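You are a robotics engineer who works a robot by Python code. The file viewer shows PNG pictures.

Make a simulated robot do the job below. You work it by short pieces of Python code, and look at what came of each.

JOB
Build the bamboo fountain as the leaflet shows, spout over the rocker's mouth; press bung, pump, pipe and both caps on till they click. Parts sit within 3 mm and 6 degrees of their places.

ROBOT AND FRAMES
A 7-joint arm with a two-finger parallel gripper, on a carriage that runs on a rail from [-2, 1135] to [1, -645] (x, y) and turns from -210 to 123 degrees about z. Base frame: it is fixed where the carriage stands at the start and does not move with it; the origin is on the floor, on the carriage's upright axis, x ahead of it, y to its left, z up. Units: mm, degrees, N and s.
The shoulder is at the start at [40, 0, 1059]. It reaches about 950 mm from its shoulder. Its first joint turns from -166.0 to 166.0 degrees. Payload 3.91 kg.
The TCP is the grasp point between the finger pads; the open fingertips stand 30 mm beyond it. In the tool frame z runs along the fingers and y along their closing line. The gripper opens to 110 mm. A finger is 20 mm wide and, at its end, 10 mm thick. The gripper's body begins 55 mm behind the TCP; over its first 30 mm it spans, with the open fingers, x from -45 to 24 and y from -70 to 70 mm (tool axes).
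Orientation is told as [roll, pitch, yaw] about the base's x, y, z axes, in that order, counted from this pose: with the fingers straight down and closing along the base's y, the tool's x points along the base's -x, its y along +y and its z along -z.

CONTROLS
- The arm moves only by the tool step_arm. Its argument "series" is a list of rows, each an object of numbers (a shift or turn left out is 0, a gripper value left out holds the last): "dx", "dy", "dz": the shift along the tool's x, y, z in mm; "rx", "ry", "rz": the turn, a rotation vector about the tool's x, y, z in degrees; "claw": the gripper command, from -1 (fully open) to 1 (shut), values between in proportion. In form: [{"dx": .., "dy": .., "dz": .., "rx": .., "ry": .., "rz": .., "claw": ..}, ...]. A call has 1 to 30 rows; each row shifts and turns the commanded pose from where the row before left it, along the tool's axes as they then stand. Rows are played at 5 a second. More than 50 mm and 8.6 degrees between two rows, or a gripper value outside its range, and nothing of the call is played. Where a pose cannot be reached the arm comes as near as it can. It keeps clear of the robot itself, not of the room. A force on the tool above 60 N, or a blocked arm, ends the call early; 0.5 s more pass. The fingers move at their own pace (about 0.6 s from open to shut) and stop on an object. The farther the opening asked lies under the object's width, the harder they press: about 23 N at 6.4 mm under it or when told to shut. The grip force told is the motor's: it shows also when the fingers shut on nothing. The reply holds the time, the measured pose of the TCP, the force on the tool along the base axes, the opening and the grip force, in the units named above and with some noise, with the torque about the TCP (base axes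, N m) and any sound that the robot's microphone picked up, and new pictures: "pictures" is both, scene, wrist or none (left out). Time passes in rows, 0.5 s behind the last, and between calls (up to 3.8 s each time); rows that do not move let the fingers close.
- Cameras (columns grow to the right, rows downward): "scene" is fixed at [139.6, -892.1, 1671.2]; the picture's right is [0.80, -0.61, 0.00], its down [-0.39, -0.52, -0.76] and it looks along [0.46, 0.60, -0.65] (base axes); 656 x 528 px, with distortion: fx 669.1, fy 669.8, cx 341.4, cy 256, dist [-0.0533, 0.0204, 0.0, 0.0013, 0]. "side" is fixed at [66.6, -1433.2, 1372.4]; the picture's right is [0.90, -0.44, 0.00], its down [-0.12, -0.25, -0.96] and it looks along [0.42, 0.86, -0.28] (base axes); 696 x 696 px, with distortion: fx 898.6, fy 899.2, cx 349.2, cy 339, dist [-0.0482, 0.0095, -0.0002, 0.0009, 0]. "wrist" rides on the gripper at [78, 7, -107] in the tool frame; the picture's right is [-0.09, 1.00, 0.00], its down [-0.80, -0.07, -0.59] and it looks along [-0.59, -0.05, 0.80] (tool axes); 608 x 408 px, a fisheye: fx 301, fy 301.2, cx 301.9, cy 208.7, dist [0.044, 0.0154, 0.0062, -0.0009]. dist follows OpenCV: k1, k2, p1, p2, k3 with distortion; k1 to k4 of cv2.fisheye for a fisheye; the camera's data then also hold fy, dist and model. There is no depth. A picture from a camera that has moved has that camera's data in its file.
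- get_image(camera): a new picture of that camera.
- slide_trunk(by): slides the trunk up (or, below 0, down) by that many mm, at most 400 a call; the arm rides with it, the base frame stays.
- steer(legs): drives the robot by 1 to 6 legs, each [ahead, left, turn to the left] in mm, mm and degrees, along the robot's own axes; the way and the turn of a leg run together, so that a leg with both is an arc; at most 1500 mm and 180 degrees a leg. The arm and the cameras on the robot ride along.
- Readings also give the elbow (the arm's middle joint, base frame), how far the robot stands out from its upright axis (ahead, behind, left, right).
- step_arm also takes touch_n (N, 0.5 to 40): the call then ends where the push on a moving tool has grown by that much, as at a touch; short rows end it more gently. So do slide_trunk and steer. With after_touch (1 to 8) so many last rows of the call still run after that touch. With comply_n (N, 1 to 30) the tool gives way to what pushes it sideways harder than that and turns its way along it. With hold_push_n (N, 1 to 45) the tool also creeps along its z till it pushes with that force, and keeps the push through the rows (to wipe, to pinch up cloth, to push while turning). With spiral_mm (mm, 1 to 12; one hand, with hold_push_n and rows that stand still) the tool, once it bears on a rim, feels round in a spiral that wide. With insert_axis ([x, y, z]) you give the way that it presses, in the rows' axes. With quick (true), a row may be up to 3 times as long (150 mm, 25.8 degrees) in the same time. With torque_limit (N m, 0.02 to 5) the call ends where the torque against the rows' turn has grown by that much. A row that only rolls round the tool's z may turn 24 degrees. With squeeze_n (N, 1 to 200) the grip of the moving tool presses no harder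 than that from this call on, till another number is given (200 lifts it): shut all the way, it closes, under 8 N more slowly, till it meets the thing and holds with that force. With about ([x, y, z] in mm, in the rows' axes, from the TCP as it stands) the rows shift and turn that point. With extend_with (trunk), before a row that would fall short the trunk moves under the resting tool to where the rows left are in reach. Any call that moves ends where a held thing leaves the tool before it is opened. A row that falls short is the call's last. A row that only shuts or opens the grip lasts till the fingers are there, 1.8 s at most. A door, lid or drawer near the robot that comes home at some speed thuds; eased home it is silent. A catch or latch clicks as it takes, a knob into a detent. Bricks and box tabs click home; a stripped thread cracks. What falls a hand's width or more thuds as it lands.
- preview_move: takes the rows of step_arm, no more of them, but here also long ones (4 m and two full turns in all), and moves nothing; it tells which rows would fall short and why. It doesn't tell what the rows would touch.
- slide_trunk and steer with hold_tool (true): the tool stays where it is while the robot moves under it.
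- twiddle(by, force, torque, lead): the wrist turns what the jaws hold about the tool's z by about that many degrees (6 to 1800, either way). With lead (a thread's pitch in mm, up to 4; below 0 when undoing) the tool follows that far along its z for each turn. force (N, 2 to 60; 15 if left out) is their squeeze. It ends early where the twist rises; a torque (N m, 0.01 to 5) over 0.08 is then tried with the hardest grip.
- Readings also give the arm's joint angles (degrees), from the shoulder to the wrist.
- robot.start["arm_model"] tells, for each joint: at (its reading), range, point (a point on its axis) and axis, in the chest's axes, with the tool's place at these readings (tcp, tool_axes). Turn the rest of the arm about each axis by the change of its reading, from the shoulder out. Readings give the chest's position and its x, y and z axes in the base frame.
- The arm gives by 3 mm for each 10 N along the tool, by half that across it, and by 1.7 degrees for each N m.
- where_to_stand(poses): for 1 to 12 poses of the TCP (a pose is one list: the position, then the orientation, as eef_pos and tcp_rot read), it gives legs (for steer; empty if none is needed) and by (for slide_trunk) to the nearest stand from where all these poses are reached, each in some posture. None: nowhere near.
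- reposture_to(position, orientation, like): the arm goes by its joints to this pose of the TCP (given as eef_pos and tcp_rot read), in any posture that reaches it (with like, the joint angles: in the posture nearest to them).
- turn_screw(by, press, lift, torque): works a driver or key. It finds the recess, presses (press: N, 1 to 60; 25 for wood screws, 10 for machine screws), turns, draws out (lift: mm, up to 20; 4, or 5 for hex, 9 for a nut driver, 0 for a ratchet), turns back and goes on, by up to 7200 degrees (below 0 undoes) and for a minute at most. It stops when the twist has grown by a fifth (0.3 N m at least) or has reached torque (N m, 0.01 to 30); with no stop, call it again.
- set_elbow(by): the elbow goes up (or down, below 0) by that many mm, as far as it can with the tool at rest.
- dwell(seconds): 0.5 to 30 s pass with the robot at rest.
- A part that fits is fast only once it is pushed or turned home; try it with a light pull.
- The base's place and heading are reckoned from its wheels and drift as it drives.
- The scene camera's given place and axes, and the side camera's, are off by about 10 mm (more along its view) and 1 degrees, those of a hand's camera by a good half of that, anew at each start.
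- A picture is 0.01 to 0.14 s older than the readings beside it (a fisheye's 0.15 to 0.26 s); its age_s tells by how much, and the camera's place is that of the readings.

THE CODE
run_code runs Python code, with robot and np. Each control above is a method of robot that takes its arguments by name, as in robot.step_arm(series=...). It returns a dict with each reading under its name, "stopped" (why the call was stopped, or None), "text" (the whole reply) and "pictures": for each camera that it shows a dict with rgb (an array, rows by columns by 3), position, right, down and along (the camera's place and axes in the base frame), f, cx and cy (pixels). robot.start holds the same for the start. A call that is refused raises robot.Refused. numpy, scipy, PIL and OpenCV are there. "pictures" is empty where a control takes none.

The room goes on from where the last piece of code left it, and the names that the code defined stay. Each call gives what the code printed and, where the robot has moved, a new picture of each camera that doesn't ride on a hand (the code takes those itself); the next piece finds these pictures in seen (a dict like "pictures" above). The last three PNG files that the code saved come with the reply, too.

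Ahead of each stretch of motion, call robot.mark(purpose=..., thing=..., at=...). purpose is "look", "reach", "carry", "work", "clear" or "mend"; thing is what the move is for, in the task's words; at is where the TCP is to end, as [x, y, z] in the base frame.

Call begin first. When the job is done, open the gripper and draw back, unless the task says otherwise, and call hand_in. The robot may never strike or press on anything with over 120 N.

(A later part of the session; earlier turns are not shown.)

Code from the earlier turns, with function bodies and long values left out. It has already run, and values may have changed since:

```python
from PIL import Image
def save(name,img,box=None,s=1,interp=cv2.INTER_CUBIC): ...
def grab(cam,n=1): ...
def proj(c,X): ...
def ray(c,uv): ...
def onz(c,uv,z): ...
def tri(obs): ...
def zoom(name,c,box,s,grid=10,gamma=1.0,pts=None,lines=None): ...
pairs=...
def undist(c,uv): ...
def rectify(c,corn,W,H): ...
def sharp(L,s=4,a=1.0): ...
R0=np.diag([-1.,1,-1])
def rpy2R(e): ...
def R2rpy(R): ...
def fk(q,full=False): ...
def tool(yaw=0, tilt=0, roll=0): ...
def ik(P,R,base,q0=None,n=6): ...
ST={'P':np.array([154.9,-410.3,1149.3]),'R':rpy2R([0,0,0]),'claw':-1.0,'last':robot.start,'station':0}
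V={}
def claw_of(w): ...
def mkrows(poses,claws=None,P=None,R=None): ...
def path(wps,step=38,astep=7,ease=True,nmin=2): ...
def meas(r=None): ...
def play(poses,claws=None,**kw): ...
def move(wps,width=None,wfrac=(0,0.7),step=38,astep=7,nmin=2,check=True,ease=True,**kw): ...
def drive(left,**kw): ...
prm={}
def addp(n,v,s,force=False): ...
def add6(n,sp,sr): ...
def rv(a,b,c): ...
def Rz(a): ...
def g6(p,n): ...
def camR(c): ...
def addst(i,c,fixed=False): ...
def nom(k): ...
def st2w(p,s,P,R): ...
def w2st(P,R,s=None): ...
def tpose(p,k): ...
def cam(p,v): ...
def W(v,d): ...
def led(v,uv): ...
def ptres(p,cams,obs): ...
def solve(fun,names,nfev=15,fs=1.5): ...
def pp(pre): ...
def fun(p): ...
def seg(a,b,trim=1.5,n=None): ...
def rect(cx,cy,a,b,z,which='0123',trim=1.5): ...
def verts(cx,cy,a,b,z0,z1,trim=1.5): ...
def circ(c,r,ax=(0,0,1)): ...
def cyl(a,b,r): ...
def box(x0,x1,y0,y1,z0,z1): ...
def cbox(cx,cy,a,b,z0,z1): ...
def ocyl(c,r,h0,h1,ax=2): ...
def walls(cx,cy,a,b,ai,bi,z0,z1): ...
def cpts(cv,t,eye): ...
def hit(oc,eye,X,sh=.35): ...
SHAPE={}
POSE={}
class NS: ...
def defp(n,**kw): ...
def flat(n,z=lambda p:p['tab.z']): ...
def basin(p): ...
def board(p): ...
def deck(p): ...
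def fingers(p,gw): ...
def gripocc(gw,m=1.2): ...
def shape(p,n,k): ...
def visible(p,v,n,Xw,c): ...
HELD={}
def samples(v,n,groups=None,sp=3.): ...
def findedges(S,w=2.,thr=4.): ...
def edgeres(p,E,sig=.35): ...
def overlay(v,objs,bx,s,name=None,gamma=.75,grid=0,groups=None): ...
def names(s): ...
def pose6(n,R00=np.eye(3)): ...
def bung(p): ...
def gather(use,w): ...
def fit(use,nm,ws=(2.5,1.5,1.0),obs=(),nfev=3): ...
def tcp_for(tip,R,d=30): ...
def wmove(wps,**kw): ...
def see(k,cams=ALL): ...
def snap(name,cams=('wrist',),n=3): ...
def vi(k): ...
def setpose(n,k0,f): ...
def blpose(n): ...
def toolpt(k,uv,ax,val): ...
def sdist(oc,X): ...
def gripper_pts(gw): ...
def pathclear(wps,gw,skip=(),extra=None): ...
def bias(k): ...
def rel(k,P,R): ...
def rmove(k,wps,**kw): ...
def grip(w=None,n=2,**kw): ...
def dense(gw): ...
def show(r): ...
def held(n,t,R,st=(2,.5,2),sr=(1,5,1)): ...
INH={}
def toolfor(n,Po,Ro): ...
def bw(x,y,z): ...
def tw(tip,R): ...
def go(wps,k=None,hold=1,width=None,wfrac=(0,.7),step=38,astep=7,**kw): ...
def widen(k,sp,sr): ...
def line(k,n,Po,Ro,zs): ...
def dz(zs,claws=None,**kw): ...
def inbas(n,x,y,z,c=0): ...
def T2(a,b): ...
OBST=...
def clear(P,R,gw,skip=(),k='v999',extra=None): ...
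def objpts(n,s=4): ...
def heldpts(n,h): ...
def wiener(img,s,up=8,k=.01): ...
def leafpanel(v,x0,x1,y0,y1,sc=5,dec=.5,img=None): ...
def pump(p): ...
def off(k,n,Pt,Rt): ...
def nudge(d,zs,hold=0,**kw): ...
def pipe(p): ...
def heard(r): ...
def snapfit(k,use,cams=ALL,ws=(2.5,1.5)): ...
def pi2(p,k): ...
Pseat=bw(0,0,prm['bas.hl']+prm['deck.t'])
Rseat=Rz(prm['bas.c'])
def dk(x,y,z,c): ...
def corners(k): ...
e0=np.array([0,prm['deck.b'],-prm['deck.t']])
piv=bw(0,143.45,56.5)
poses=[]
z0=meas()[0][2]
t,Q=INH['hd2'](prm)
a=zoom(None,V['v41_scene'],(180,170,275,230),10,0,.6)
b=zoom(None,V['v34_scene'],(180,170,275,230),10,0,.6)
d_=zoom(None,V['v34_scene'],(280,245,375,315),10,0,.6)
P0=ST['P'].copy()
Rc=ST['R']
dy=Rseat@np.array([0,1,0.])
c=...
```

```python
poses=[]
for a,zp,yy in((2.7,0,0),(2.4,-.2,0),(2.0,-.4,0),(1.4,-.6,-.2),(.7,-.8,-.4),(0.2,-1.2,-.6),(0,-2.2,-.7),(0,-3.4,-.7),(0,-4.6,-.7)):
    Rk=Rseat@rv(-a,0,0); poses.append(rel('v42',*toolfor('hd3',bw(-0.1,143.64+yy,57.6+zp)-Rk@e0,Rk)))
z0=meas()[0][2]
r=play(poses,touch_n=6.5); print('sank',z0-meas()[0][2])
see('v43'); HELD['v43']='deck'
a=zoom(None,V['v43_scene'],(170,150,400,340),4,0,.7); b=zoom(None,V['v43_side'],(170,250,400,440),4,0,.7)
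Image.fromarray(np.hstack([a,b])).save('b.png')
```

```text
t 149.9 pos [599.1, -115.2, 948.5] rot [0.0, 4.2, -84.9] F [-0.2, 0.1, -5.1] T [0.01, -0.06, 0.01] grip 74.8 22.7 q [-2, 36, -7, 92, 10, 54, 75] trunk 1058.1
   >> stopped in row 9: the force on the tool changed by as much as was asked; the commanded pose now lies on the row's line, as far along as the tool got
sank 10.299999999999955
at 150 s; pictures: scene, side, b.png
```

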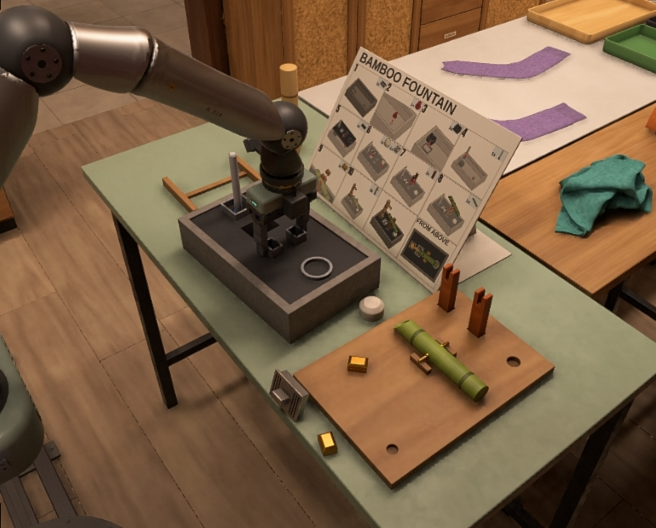

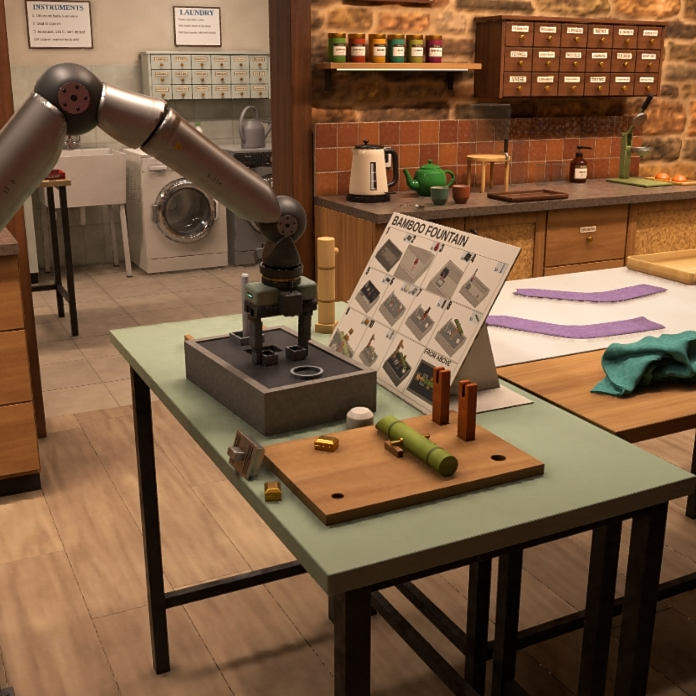

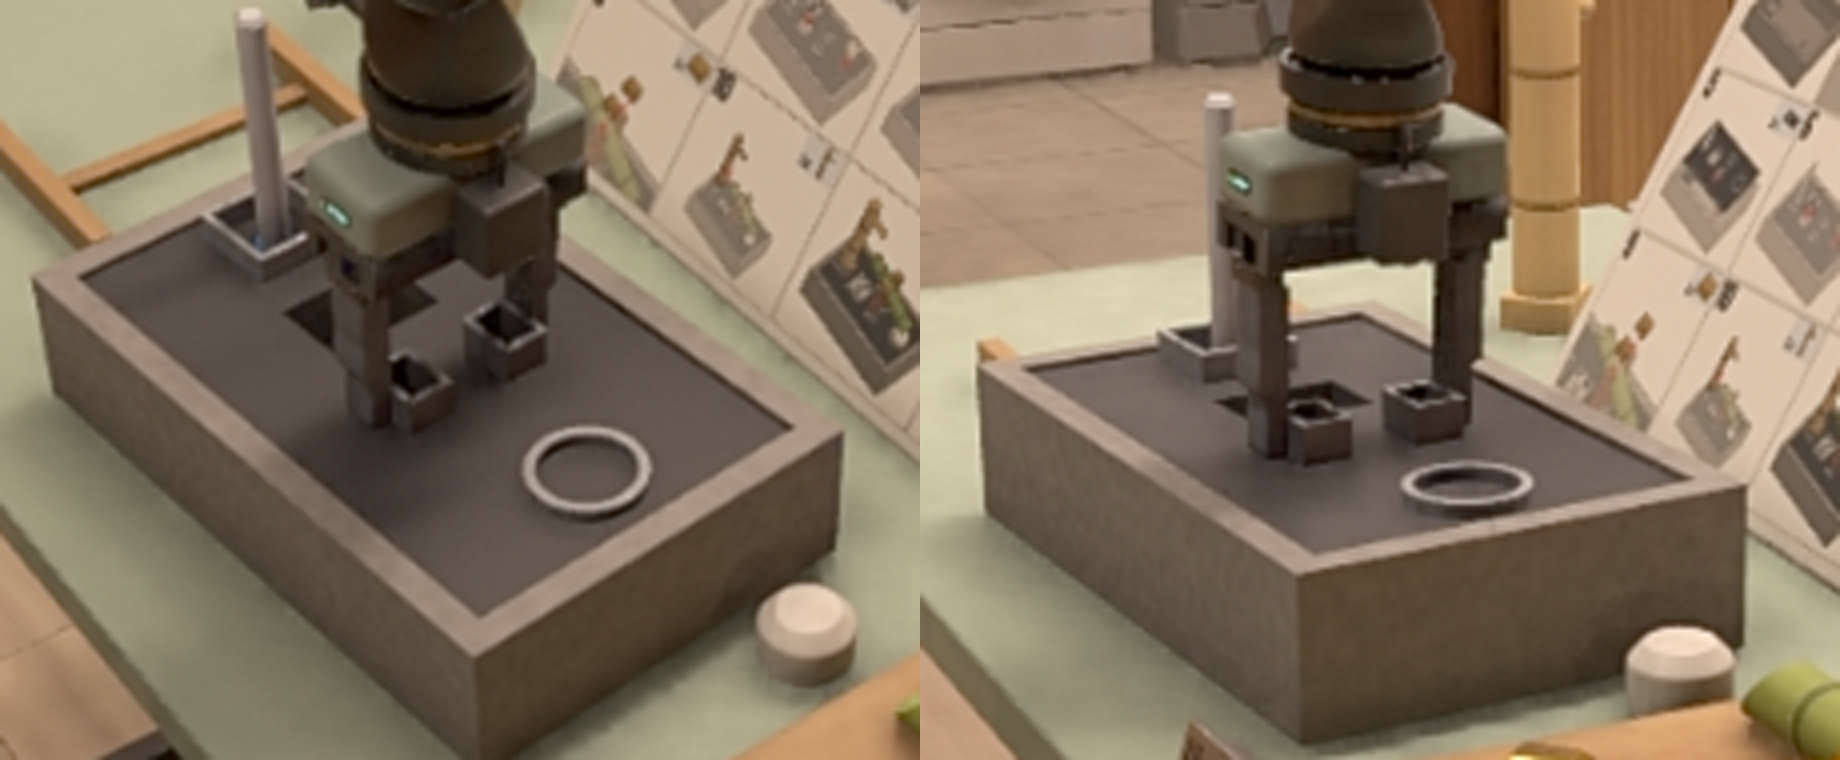

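```python
defp('ds',x=(0,1),y=(0,1),z=(66.8,1),c=(0,.4))
def dsp(p,k):
    P,R=POSE['bas'](p,k); return P+R@np.array([p['ds.x'],p['ds.y'],p['ds.z']]),R@Rz(p['ds.c'])
setpose('deck',43,dsp); HELD.pop('v43')
fit({'v43_scene':'deck:po,pi,g,uo,ui,ro,ri','v43_side':'deck:po,pi,g,uo,ui,ro,ri'},'ds',ws=(2,1.5,1.2)); pp('ds')
X=T2(*pairs['stone_top']); print(X)
defp('stone',x=(X[0],4),y=(X[1],4),c=(0,.01),r=(20,2),h1=(18,4),h=(27,3),rt=(13,3))
def stone(p):
    o=NS(p,'stone')
    return {'top':[circ((0,0,o.h),o.rt)],'sh':[circ((0,0,o.h1),o.r)],'bot':[circ((0,0,0),o.r)],'side':cyl((0,0,0),(0,0,o.h1),o.r)},[ocyl((0,0,0),o.r,0,o.h1),ocyl((0,0,0),o.rt,0,o.h),ocyl((0,0,0),(o.r+o.rt)/2,0,(o.h+o.h1)/2)]
SHAPE['stone']=stone; POSE['stone']=flat('stone'); OBST.pop('stone')
fit({v:'stone' for v in('v0_scene','v0_side','v1_wrist','v3_wrist')},'stone',ws=(3,2,1.5,1.2)); pp('stone')
Image.fromarray(np.hstack([overlay('v0_scene',['stone'],(350,285,395,330),10),overlay('v0_side',['stone'],(338,395,383,440),10),overlay('v1_wrist',['stone'],(325,200,370,245),10),overlay('v3_wrist',['stone'],(510,95,555,140),10)])).save('a.png')
```

```text
w 2 n 196 mad 0.37
w 1.5 n 191 mad 0.35
w 1.2 n 192 mad 0.36
ds x=0.61(0.19) y=0.80(0.25) z=67.31(0.16) c=0.07(0.08)
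[ 661.2 -285.   876.7]
w 3 n 179 mad 0.38
w 2 n 184 mad 0.36
w 1.5 n 181 mad 0.35
w 1.2 n 180 mad 0.35
stone x=660.98(0.12) y=-285.32(0.14) c=-0.00(0.01) r=20.42(0.09) h1=19.03(0.21) h=26.83(0.20) rt=14.39(0.13)
at 150 s; pictures: a.png
```

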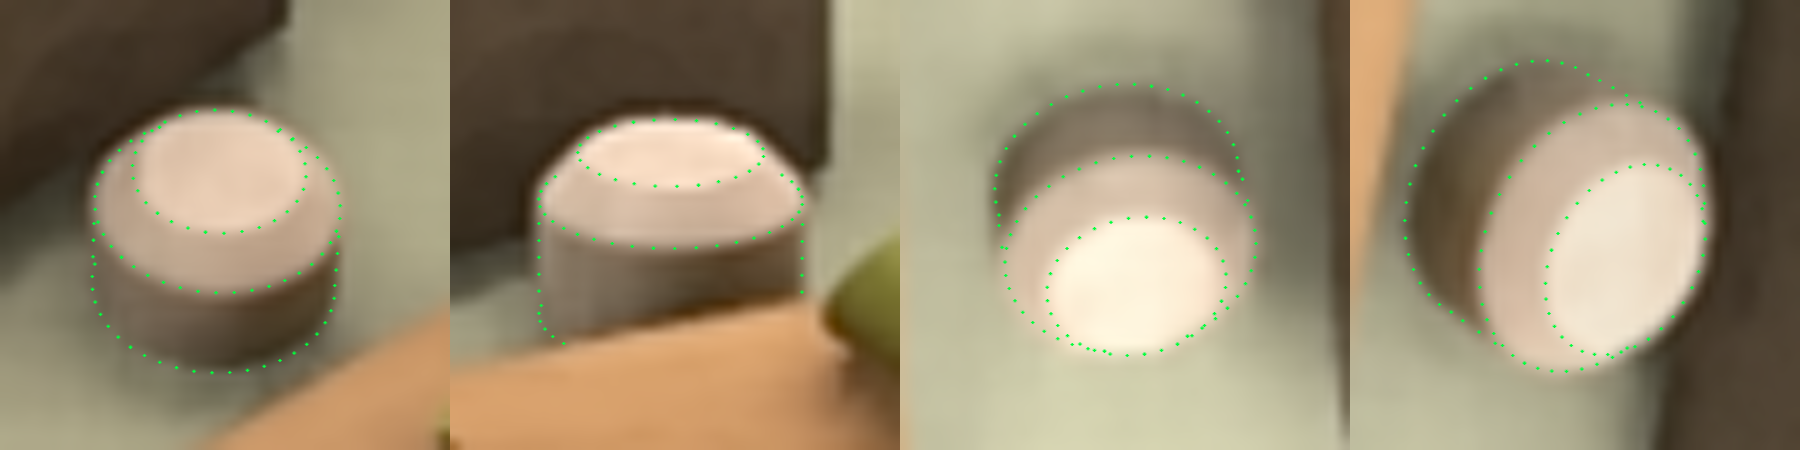

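```python
P0,Rc=ST['P'].copy(),ST['R']
robot.mark(purpose='clear',thing='deck',at=list(P0+[0,0,40]))
r=play([(P0+[0,0,-1],Rc),(P0+[0,0,-1.2],Rc),(P0+[0,0,-1],Rc)],[None,claw_of(82),claw_of(88)])
Ps_,_=POSE['stone'](prm,'v43'); Rg=tool(-85,0); Pg=tcp_for(Ps_+[0,0,9.5],Rg)
wps=[(P0+[0,-3,32],Rc),(np.array([630,-215,1000.]),Rg),(Pg+[-2,4,80],Rg),(Pg+[0,0,38],Rg)]
print(pathclear(wps,88),clear(Pg,Rg,56))
robot.mark(purpose='reach',thing='stone',at=list(Pg))
r=go(wps,hold=3,width=58,wfrac=(.35,.7))
see('v44'); widen('v44',1.2,.1); fit({'v44_wrist':'bas:top,in deck:top,ro,ri brd'},'v44',ws=(4,2.5,1.5)); print(bias('v44')[0])
overlay('v44_wrist',['bas','deck','stone','brd','fin'],(0,0,608,290),3,'a.png')
```

```text
t 150.8 pos [598.5, -116.0, 948.0] rot [0.0, 4.2, -84.9] F [0.0, 0.6, 2.9] T [0.0, 0.08, -0.01] grip 87.4 0.0 q [-2, 36, -7, 92, 10, 53, 75] trunk 1058.3
   err [-0.6 -0.8  0.5] [0. 0. 0.]
{'bas': 23.5, 'deck': 5.7, 'pipe': 31.3, 'brd': 39.9, 'stone': 36.7, 'up1': 37.3} {'table': 9.5, 'bas': 23.0, 'brd': 25.1, 'deck': 38.8, 'stone': 8.3, 'up1': 18.9}
t 153.3 pos [660.3, -285.6, 927.4] rot [-0.2, 0.0, -85.3] F [0.03, -0.08, 0.19] T [-0.01, 0.01, -0.03] grip 58.2 0.1 q [11, 50, -10, 70, 9, 61, 64] trunk 1058.2
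   err [-1.1  1.   0.3] [-0.02  0.2  -0.28]
w 4 n 240 mad 0.31
w 2.5 n 238 mad 0.24
w 1.5 n 220 mad 0.22
[-1.43 -1.72  0.83]
at 153 s; pictures: scene, side, a.png
```

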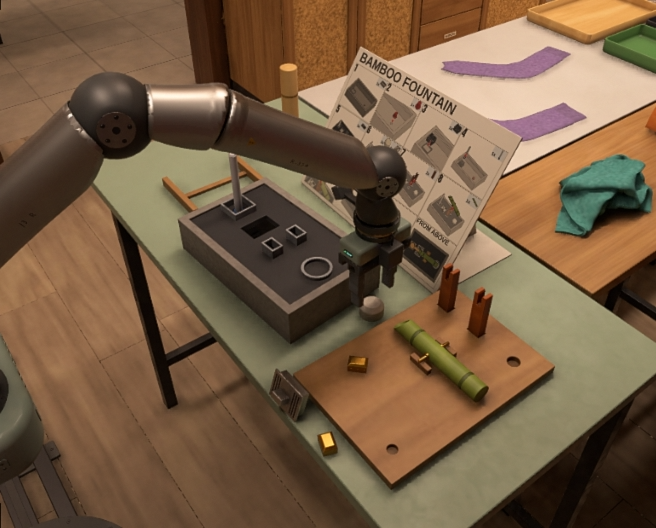

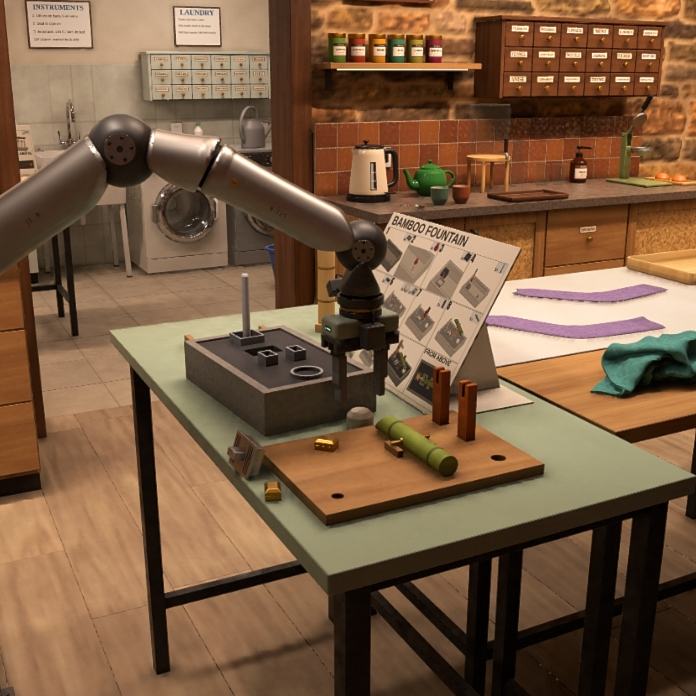

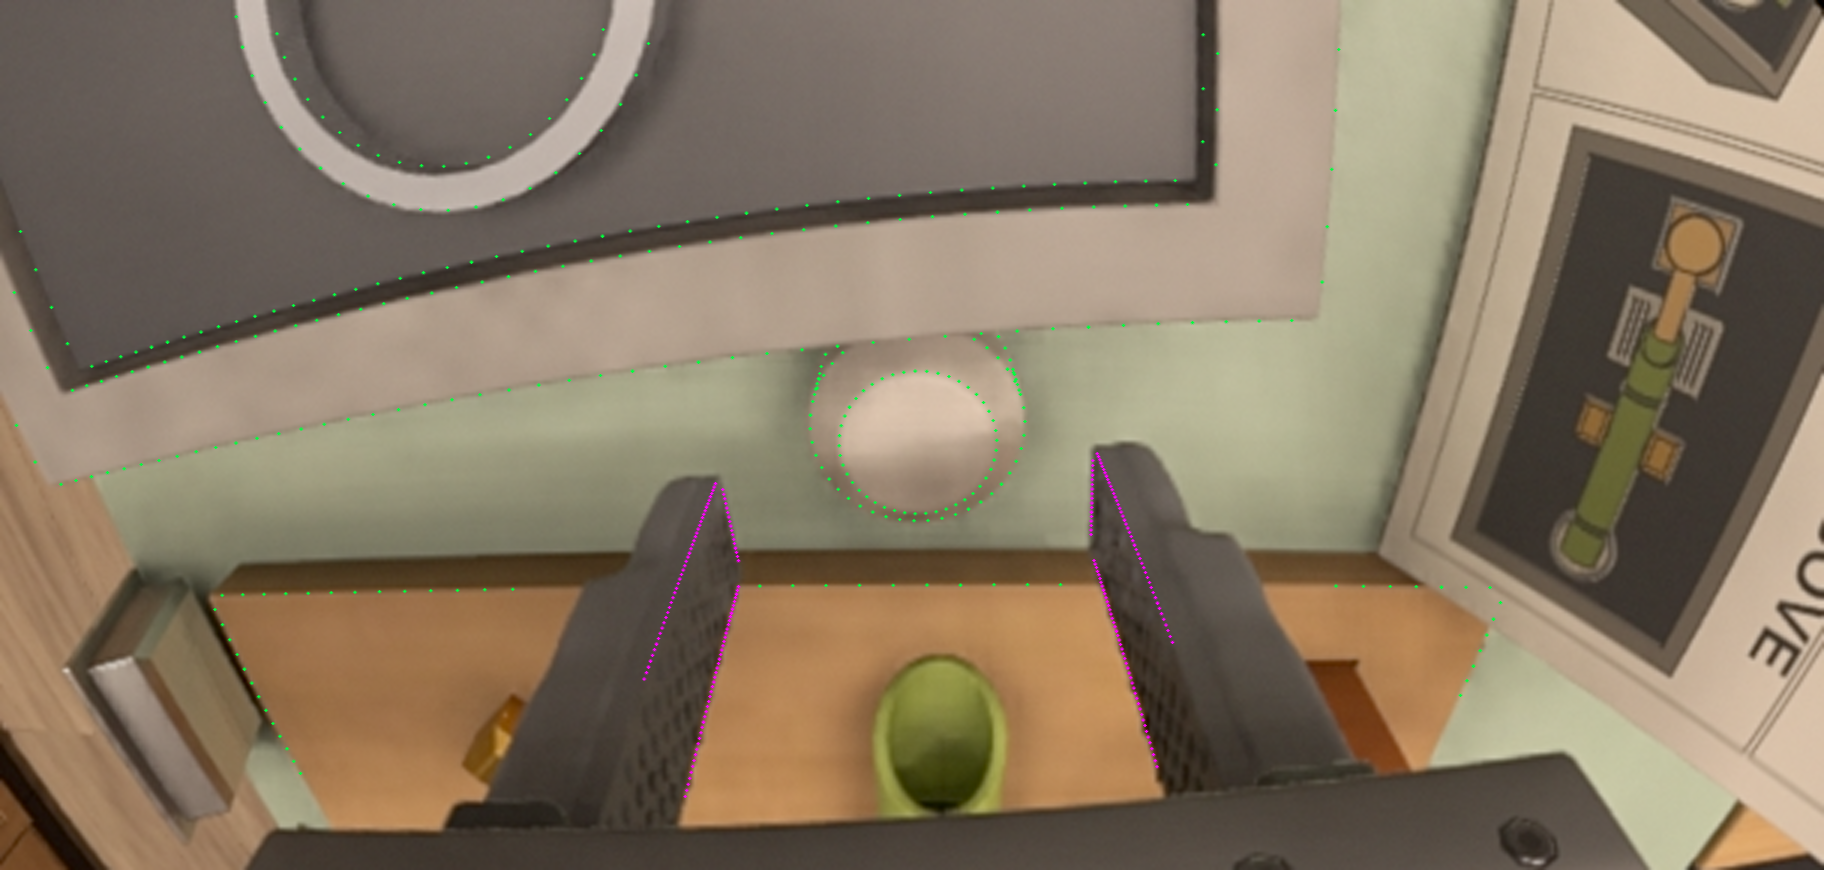

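```python
zoom('b.png',V['v44_wrist'],(470,30,608,235),6,0,.9)
fit({'v44_wrist':'deck:ro,ri,top bas:top,in'},'deck.rri deck.rr deck.rh ds v44',ws=(4,2,1.5)); pp('deck ds')
r=go([(Pg,Rg)],k='v44',hold=0,step=16,width=50,wfrac=(.4,1))
r=grip(None,2)
setpose('stone',45,held('hs',Rg.T@(Ps_-Pg),Rg.T,st=(2,.5,1),sr=(.3,.5,.01)))
def dw(x,y,z):
    P,R=POSE['deck'](prm,'v999'); return P+R@np.array([x,y,z],float)
ring=dw(0,-110,0); P3,R3=toolfor('hs',ring,Rz(0)); P0=ST['P'].copy()
wps=[(Pg+[0,-1,45],Rg),(Pg+[-8,8,92],Rg),(P3+[8,-12,36],R3),(P3+[0,0,12],R3)]
print(pathclear(wps,41,skip=('stone',)),pathclear(wps,41,skip=('stone',),extra=heldpts('stone','hs')))
robot.mark(purpose='carry',thing='stone',at=list(P3))
r=go(wps,hold=3,step=32)
see('v45'); HELD['v45']='stone'; widen('v45',1.2,.1)
fit({'v45_wrist':'bas:top,in deck:top,ro,ri,uo,ui'},'v45',ws=(4,2.5,1.5))
fit({'v45_wrist':'stone','v45_scene':'stone','v45_side':'stone'},'hs',ws=(4,2.5,1.5)); pp('hs'); d=off('v45','stone',ring,Rz(0))
overlay('v45_wrist',['bas','deck','stone','fin'],(100,0,520,280),3.5,'a.png')
```

```text
w 4 n 196 mad 0.14
w 2 n 196 mad 0.13
w 1.5 n 195 mad 0.13
deck x=630.24 y=196.11 c=90.06 z=31.01 a=83.96 b=143.72 t=11.03 py=109.85 pa=23.57 pai=20.40 ph=14.46 pr=11.34 gy=44.81 ga=28.66 gb=20.80 ux=26.03 uy=-25.14 ua=11.79 ub=15.73 uai=7.99 ubi=12.05 uh=18.37 ry=-109.93 rr=26.22(0.08) rri=21.89(0.07) rh=7.41(0.34)
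ds x=-0.03(0.19) y=0.68(0.07) z=66.75(0.18) c=0.05(0.07)
t 154.8 pos [660.8, -283.8, 889.2] rot [0.3, -0.1, -84.9] F [1.0, -0.7, 0.2] T [0.01, 0.02, 0.04] grip 49.9 0.0 q [10, 53, -10, 71, 9, 57, 63] trunk 1058.2
   err [-2.1  1.   0.8] [-0.04 -0.04 -0.2 ]
t 155.5 pos [660.8, -283.9, 889.2] rot [0.3, -0.1, -84.9] F [-0.09, -0.26, 0.09] T [0.03, -0.02, 0.0] grip 40.4 23.3 q [10, 53, -10, 71, 9, 57, 63] trunk 1058.2
   err [-2.1  0.9  0.8] [-0.04 -0.04 -0.2 ]
{'table': 14.6, 'bas': 22.1, 'brd': 26.4, 'deck': 21.5, 'up1': 18.5} {'table': 5.1, 'bas': 13.8, 'brd': 17.7, 'deck': 12.0, 'rocker': 38.3}
t 158.0 pos [607.7, -206.5, 968.0] rot [0.0, 0.1, -85.4] F [0.03, 0.29, -1.0] T [0.0, 0.02, -0.02] grip 40.4 23.1 q [3, 37, -11, 87, 8, 57, 70] trunk 1058.2
   err [ 0.  -0.9  0.2] [ 0.1   0.01 -0.38]
w 4 n 259 mad 0.78
w 2.5 n 251 mad 0.77
w 1.5 n 238 mad 0.62
w 4 n 162 mad 0.59
w 2.5 n 154 mad 0.57
w 1.5 n 150 mad 0.52
hs x=-0.28(0.10) y=-0.09(0.07) z=37.60(0.11) a=0.32(0.22) b=-0.15(0.27) c=-0.00(0.01)
v45 offset [ 0.88 -2.2  13.77] rot [-0.01  0.46 -0.52] bias [ 1.05 -2.02 -0.13]
at 158 s; pictures: scene, side, b.png, a.png
```

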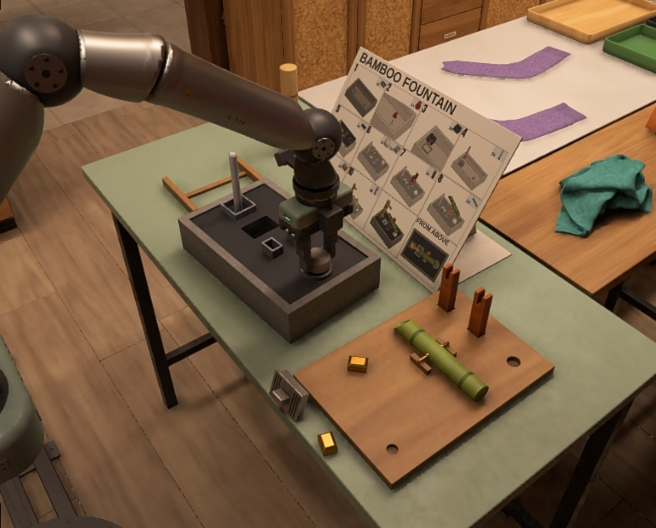

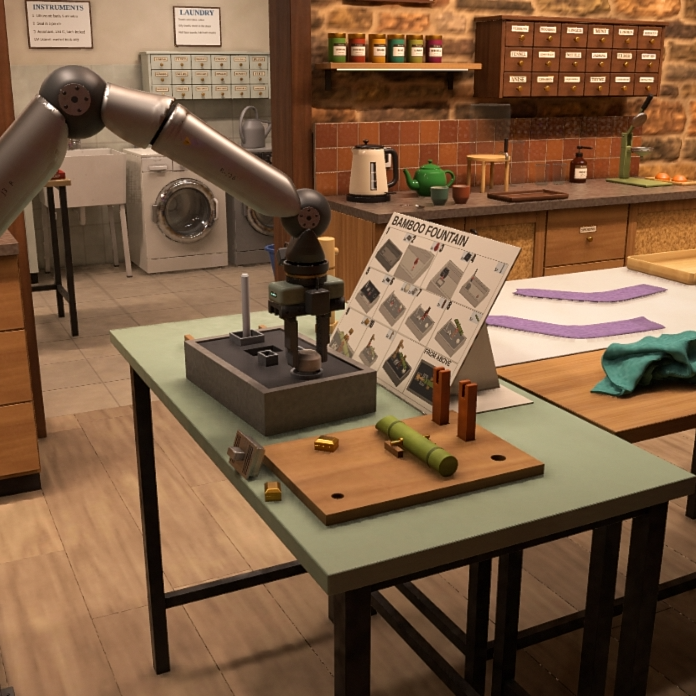

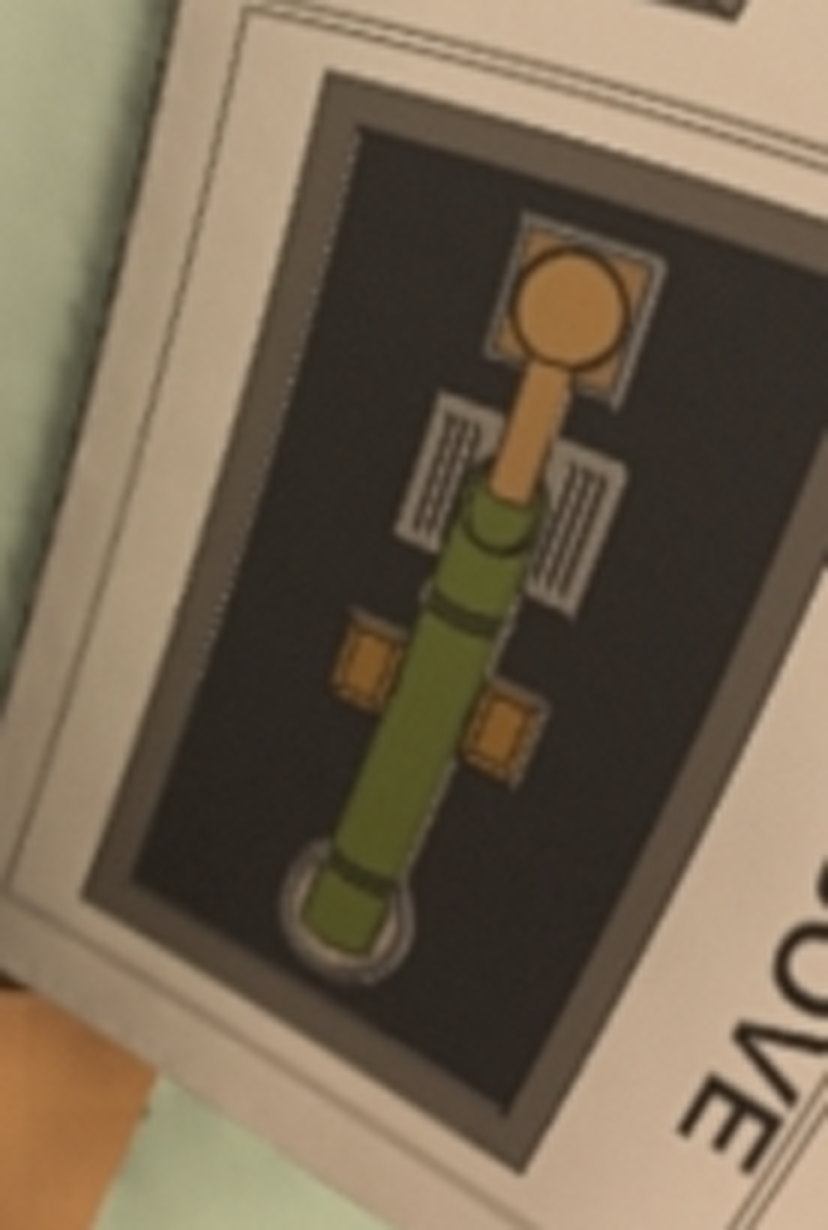

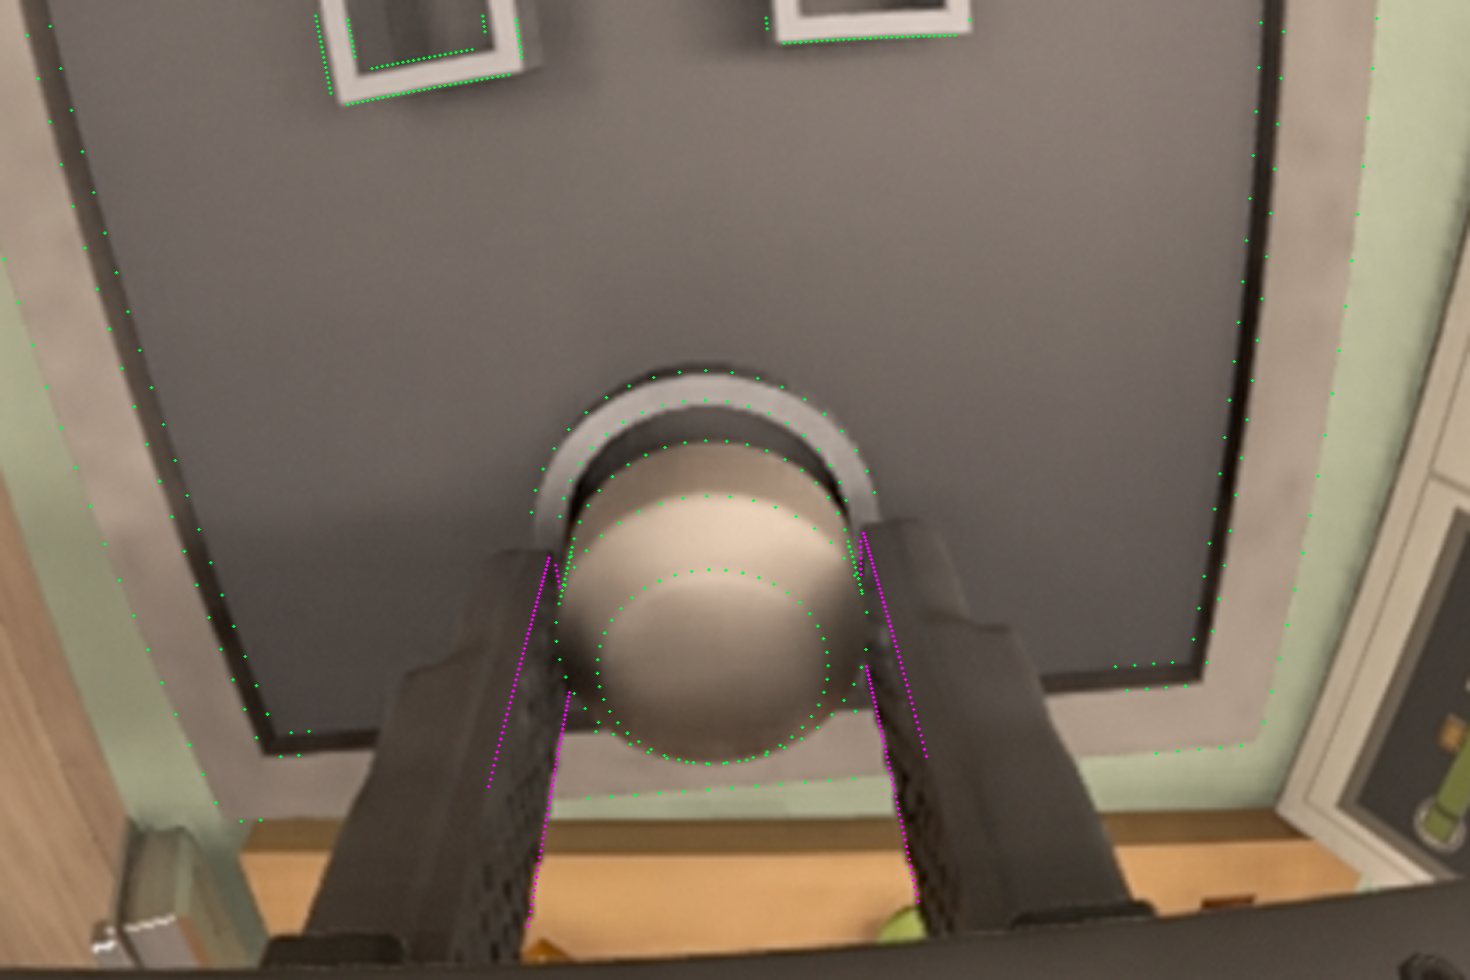

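```python
import inspect
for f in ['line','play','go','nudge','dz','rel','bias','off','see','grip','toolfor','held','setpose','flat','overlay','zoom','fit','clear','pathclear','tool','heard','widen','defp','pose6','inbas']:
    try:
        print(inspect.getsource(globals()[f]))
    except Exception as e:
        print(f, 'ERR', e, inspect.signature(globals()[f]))
print(ST, meas())
```

```text
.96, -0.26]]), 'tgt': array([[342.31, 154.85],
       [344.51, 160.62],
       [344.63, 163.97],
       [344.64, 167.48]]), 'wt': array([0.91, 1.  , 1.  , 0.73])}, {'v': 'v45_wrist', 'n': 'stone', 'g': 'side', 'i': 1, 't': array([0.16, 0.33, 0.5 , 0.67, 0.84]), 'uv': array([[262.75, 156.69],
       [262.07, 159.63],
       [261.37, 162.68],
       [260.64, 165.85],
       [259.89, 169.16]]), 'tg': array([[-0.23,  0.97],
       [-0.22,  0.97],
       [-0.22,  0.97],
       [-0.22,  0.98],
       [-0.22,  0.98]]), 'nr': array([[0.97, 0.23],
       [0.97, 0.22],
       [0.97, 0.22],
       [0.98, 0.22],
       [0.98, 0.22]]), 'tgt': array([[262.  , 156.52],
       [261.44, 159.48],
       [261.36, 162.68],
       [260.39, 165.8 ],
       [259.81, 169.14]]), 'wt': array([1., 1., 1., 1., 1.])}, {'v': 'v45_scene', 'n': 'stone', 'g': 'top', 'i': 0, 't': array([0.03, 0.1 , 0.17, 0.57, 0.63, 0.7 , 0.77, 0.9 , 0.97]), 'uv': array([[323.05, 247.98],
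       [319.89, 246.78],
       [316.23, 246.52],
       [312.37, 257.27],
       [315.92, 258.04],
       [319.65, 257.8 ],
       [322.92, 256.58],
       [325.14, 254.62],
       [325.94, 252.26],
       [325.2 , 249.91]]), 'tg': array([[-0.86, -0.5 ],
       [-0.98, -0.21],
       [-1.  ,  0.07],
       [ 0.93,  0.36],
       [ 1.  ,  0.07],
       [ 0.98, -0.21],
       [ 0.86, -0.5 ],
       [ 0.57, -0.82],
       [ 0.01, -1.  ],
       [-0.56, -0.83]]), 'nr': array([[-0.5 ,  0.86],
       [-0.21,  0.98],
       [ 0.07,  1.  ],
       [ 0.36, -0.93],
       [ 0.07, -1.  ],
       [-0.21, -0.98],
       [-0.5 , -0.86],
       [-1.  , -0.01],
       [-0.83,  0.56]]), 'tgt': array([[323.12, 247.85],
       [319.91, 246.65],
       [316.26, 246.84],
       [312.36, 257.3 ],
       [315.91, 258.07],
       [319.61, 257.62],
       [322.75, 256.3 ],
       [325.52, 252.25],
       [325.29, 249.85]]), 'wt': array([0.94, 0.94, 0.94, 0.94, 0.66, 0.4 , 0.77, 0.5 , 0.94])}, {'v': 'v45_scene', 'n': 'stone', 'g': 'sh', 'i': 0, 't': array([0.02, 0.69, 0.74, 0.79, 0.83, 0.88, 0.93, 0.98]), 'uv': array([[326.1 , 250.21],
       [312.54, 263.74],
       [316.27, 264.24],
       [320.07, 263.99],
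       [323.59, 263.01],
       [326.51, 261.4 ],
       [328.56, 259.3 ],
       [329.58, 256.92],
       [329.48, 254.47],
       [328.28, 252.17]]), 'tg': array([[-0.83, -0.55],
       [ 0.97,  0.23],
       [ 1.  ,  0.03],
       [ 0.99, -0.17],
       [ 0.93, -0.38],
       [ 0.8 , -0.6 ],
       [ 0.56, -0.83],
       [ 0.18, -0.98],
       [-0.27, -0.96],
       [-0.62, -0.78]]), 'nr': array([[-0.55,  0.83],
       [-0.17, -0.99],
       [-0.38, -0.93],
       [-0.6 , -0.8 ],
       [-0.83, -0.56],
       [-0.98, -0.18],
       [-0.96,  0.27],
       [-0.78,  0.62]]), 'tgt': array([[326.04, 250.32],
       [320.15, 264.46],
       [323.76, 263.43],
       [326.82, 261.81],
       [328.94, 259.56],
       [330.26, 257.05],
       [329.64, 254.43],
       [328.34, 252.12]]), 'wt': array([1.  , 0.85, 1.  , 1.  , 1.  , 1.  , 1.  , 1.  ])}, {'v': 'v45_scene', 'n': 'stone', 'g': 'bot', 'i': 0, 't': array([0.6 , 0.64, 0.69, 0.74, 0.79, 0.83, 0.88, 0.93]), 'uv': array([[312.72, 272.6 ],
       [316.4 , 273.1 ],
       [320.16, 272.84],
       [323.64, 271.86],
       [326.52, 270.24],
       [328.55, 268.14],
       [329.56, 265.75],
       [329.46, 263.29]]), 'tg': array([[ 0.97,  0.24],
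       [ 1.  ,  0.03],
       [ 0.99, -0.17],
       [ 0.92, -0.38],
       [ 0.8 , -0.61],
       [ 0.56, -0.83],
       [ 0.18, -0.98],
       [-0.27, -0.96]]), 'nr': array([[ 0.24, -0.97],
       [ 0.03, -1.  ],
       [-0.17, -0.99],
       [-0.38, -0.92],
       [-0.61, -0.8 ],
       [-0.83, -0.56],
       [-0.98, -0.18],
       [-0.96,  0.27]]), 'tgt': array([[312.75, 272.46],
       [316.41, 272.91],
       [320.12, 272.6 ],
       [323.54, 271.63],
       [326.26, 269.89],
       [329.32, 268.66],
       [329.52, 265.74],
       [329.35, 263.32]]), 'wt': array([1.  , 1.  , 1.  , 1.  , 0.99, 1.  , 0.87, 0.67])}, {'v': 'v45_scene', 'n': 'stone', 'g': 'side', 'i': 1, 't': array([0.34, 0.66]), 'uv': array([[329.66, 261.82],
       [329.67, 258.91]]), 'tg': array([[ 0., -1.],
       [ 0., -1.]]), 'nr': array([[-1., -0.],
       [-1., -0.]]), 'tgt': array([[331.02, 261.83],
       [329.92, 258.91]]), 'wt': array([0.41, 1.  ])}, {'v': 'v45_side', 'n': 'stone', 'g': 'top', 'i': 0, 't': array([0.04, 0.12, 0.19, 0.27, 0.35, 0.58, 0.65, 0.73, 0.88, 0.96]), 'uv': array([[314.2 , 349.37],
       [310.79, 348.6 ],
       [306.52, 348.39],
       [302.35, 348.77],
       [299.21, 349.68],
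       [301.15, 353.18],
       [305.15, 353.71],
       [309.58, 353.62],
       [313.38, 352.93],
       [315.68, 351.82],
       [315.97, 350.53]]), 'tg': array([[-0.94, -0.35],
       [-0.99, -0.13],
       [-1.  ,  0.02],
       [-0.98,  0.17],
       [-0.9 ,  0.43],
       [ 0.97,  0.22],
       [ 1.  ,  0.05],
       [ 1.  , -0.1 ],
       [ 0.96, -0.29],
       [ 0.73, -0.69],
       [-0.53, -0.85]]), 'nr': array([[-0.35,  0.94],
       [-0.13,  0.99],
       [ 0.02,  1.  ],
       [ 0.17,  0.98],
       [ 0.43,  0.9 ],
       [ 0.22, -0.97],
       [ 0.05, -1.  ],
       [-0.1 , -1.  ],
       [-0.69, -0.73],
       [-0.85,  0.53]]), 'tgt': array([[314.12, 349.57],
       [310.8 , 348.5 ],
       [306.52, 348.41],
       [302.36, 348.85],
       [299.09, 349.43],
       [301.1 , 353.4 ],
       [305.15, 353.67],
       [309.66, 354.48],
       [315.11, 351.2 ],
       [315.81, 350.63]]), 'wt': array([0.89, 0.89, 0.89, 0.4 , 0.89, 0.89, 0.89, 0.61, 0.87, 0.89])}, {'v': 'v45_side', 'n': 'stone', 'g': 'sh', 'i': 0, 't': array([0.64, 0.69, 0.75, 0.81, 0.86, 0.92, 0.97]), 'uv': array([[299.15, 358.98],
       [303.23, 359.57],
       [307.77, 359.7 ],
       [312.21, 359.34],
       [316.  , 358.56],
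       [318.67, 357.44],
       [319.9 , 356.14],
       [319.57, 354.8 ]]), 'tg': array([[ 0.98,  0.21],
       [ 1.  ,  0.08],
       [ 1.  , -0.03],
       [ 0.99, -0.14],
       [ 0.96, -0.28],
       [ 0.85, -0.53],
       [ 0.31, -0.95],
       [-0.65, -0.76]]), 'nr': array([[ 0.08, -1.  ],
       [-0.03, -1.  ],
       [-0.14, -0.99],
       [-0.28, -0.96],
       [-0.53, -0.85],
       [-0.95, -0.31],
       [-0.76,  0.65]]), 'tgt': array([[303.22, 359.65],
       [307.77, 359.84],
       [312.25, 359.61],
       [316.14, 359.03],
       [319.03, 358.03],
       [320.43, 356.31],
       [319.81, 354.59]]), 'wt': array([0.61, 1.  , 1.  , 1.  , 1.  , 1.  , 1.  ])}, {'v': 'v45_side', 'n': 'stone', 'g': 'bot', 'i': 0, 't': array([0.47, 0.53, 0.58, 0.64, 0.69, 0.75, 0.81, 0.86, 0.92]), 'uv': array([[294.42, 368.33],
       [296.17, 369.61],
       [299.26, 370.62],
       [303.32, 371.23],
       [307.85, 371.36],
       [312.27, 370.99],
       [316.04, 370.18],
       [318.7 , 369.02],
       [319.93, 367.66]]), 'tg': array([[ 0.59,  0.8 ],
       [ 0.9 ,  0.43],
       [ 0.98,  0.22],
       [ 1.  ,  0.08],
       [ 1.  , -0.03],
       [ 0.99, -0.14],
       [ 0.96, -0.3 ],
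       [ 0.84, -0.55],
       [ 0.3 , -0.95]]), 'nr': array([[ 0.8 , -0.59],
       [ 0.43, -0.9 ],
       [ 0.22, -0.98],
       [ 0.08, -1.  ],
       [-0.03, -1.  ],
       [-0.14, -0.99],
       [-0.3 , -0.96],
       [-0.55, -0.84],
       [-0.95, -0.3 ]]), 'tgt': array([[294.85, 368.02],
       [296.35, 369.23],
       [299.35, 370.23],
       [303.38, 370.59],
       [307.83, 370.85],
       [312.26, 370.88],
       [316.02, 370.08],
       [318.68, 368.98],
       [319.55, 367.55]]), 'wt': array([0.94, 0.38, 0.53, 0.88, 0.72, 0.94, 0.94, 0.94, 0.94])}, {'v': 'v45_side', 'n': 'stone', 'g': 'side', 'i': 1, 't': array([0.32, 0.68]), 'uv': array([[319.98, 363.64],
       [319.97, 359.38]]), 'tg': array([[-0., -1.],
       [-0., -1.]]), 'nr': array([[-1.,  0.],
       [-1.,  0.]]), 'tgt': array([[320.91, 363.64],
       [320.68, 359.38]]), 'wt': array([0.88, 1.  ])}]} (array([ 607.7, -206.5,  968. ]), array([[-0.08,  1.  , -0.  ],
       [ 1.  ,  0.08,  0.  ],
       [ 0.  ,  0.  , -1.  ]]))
at 158 s; pictures: none, as the robot has not moved
```

```python
print(list(ST.keys()), ST['P'], R2rpy(ST['R']))
```

```text
['P', 'R', 'claw', 'last', 'station', 'pv', 'sd', 'E'] [ 607.7  -205.56  967.84] [  0.     0.   -85.02]
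at 158 s; pictures: none, as the robot has not moved
```

```python
ring=dw(0,-110,0)
Ps,Rs=POSE['stone'](prm,'v45'); print(Ps,R2rpy(Rs@R0), Rs)
Pt,Rt=toolfor('hs',ring,Rz(0)); print(Pt,R2rpy(Rt))
L=line('v45','hs',ring,Rz(0),[12,9,9,9,9]); print([ (p.round(2),R2rpy(R)) for p,R in L][:2])
```

```text
[ 608.12 -206.52  930.22] [-0.02  0.46 -0.52] [[ 1.    0.01  0.01]
 [-0.01  1.    0.  ]
 [-0.01 -0.    1.  ]]
[ 607.1  -204.15  954.04] [  0.32   0.15 -85.  ]
[(array([ 606.51, -203.38,  966.07]), array([  0.46,  -0.03, -84.5 ])), (array([ 606.51, -203.38,  963.07]), array([  0.46,  -0.03, -84.5 ]))]
at 158 s; pictures: none, as the robot has not moved
```

```python
robot.mark(purpose='carry',thing='stone',at=[607,-204,954])
r=nudge((-0.88,2.2),[-2,-4.6],hold=3,touch_n=4)
see('v46'); HELD['v46']='stone'; widen('v46',1.2,.1)
fit({'v46_wrist':'deck stone bas','v46_scene':'stone','v46_side':'stone'},'v46.x v46.y v46.z v46.a v46.b v46.c',ws=(2.5,1.5,1))
off('v46','stone',ring,Rz(0))
overlay('v46_wrist',['deck','stone'],(200,80,420,260),4,'a.png')
zoom('b.png',V['v46_wrist'],(200,80,420,260),4,0,.75)
```

```text
t 159.2 pos [607.2, -204.4, 963.7] rot [0.0, 0.1, -85.4] F [0.1, 0.1, -1.05] T [0.01, 0.0, -0.01] grip 40.4 23.2 q [2, 37, -11, 88, 8, 56, 70] trunk 1058.2
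   err [ 0.4 -1.   0.5] [ 0.1   0.01 -0.38]
w 2.5 n 412 mad 0.68
w 1.5 n 407 mad 0.58
w 1 n 390 mad 0.57
v46 offset [-0.52  0.73  9.91] rot [-0.17 -0.05 -0.27] bias [ 0.19 -1.19  0.6 ]
at 159 s; pictures: scene, side, a.png, b.png
```

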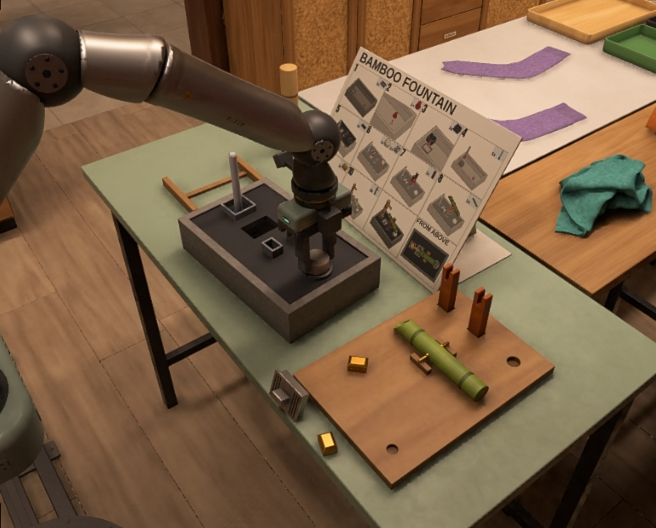

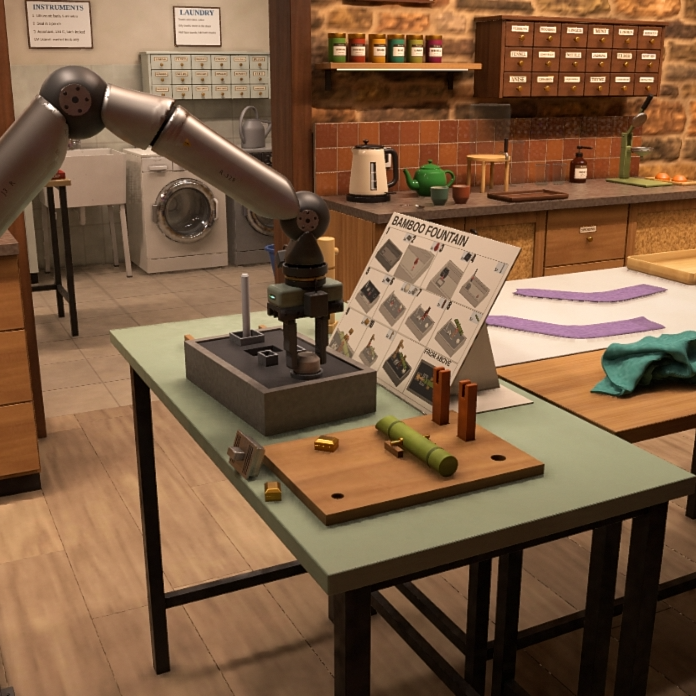

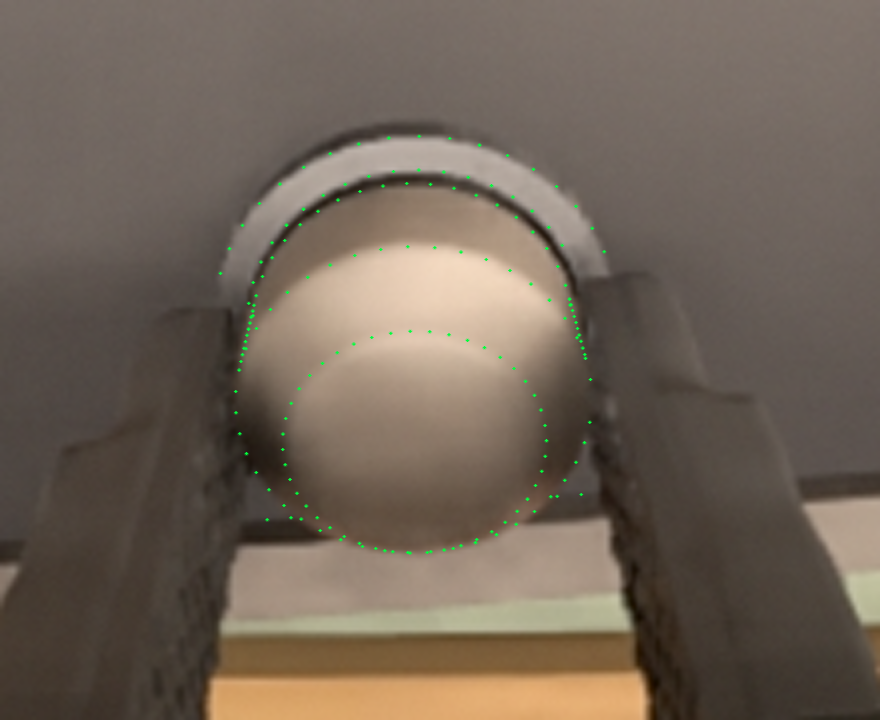

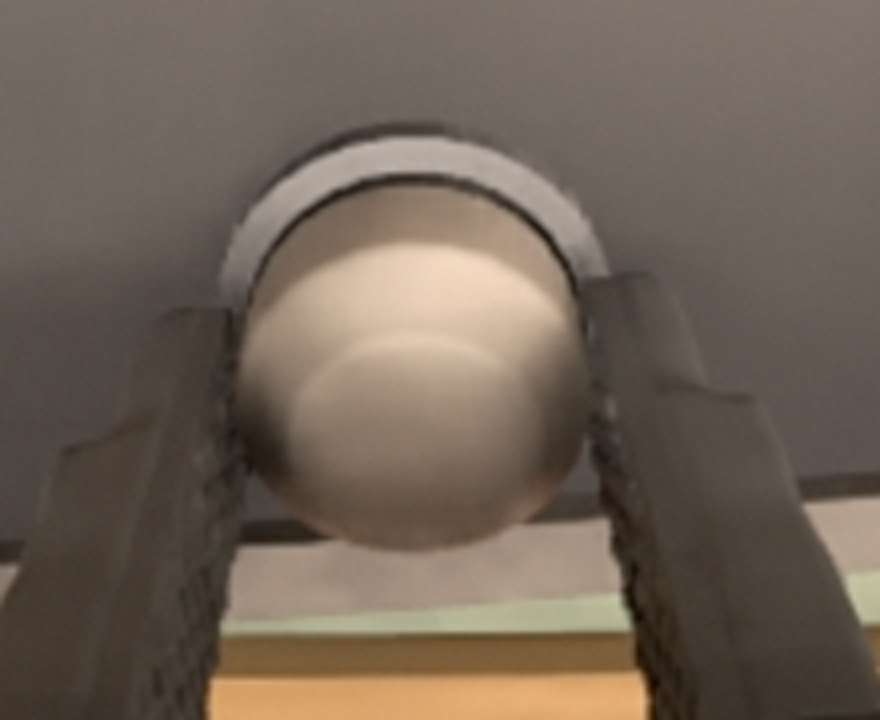

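```python
r=nudge((0.3,-0.45),[-2,-4,-6,-7.5,-9,-10,-11],hold=2,touch_n=3)
see('v47'); HELD['v47']='stone'; widen('v47',1.2,.1)
fit({'v47_wrist':'deck stone bas','v47_scene':'stone','v47_side':'stone'},'v47.x v47.y v47.z v47.a v47.b v47.c',ws=(2.5,1.5,1))
off('v47','stone',ring,Rz(0))
overlay('v47_wrist',['deck','stone'],(200,80,420,260),4,'a.png')
```

```text
t 161.1 pos [606.9, -203.1, 957.0] rot [0.1, 0.1, -85.4] F [-0.5, -0.2, -0.4] T [-0.02, 0.02, 0.0] grip 40.4 23.3 q [2, 37, -11, 88, 8, 55, 70] trunk 1058.2
   >> stopped in row 7: the force on the tool changed by as much as was asked; the commanded pose now lies on the row's line, as far along as the tool got
w 2.5 n 397 mad 0.64
w 1.5 n 385 mad 0.6
w 1 n 362 mad 0.56
v47 offset [-0.85  1.02  2.33] rot [-0.16 -0.09 -0.28] bias [-0.25 -1.17 -0.74]
at 161 s; pictures: scene, side, a.png
```

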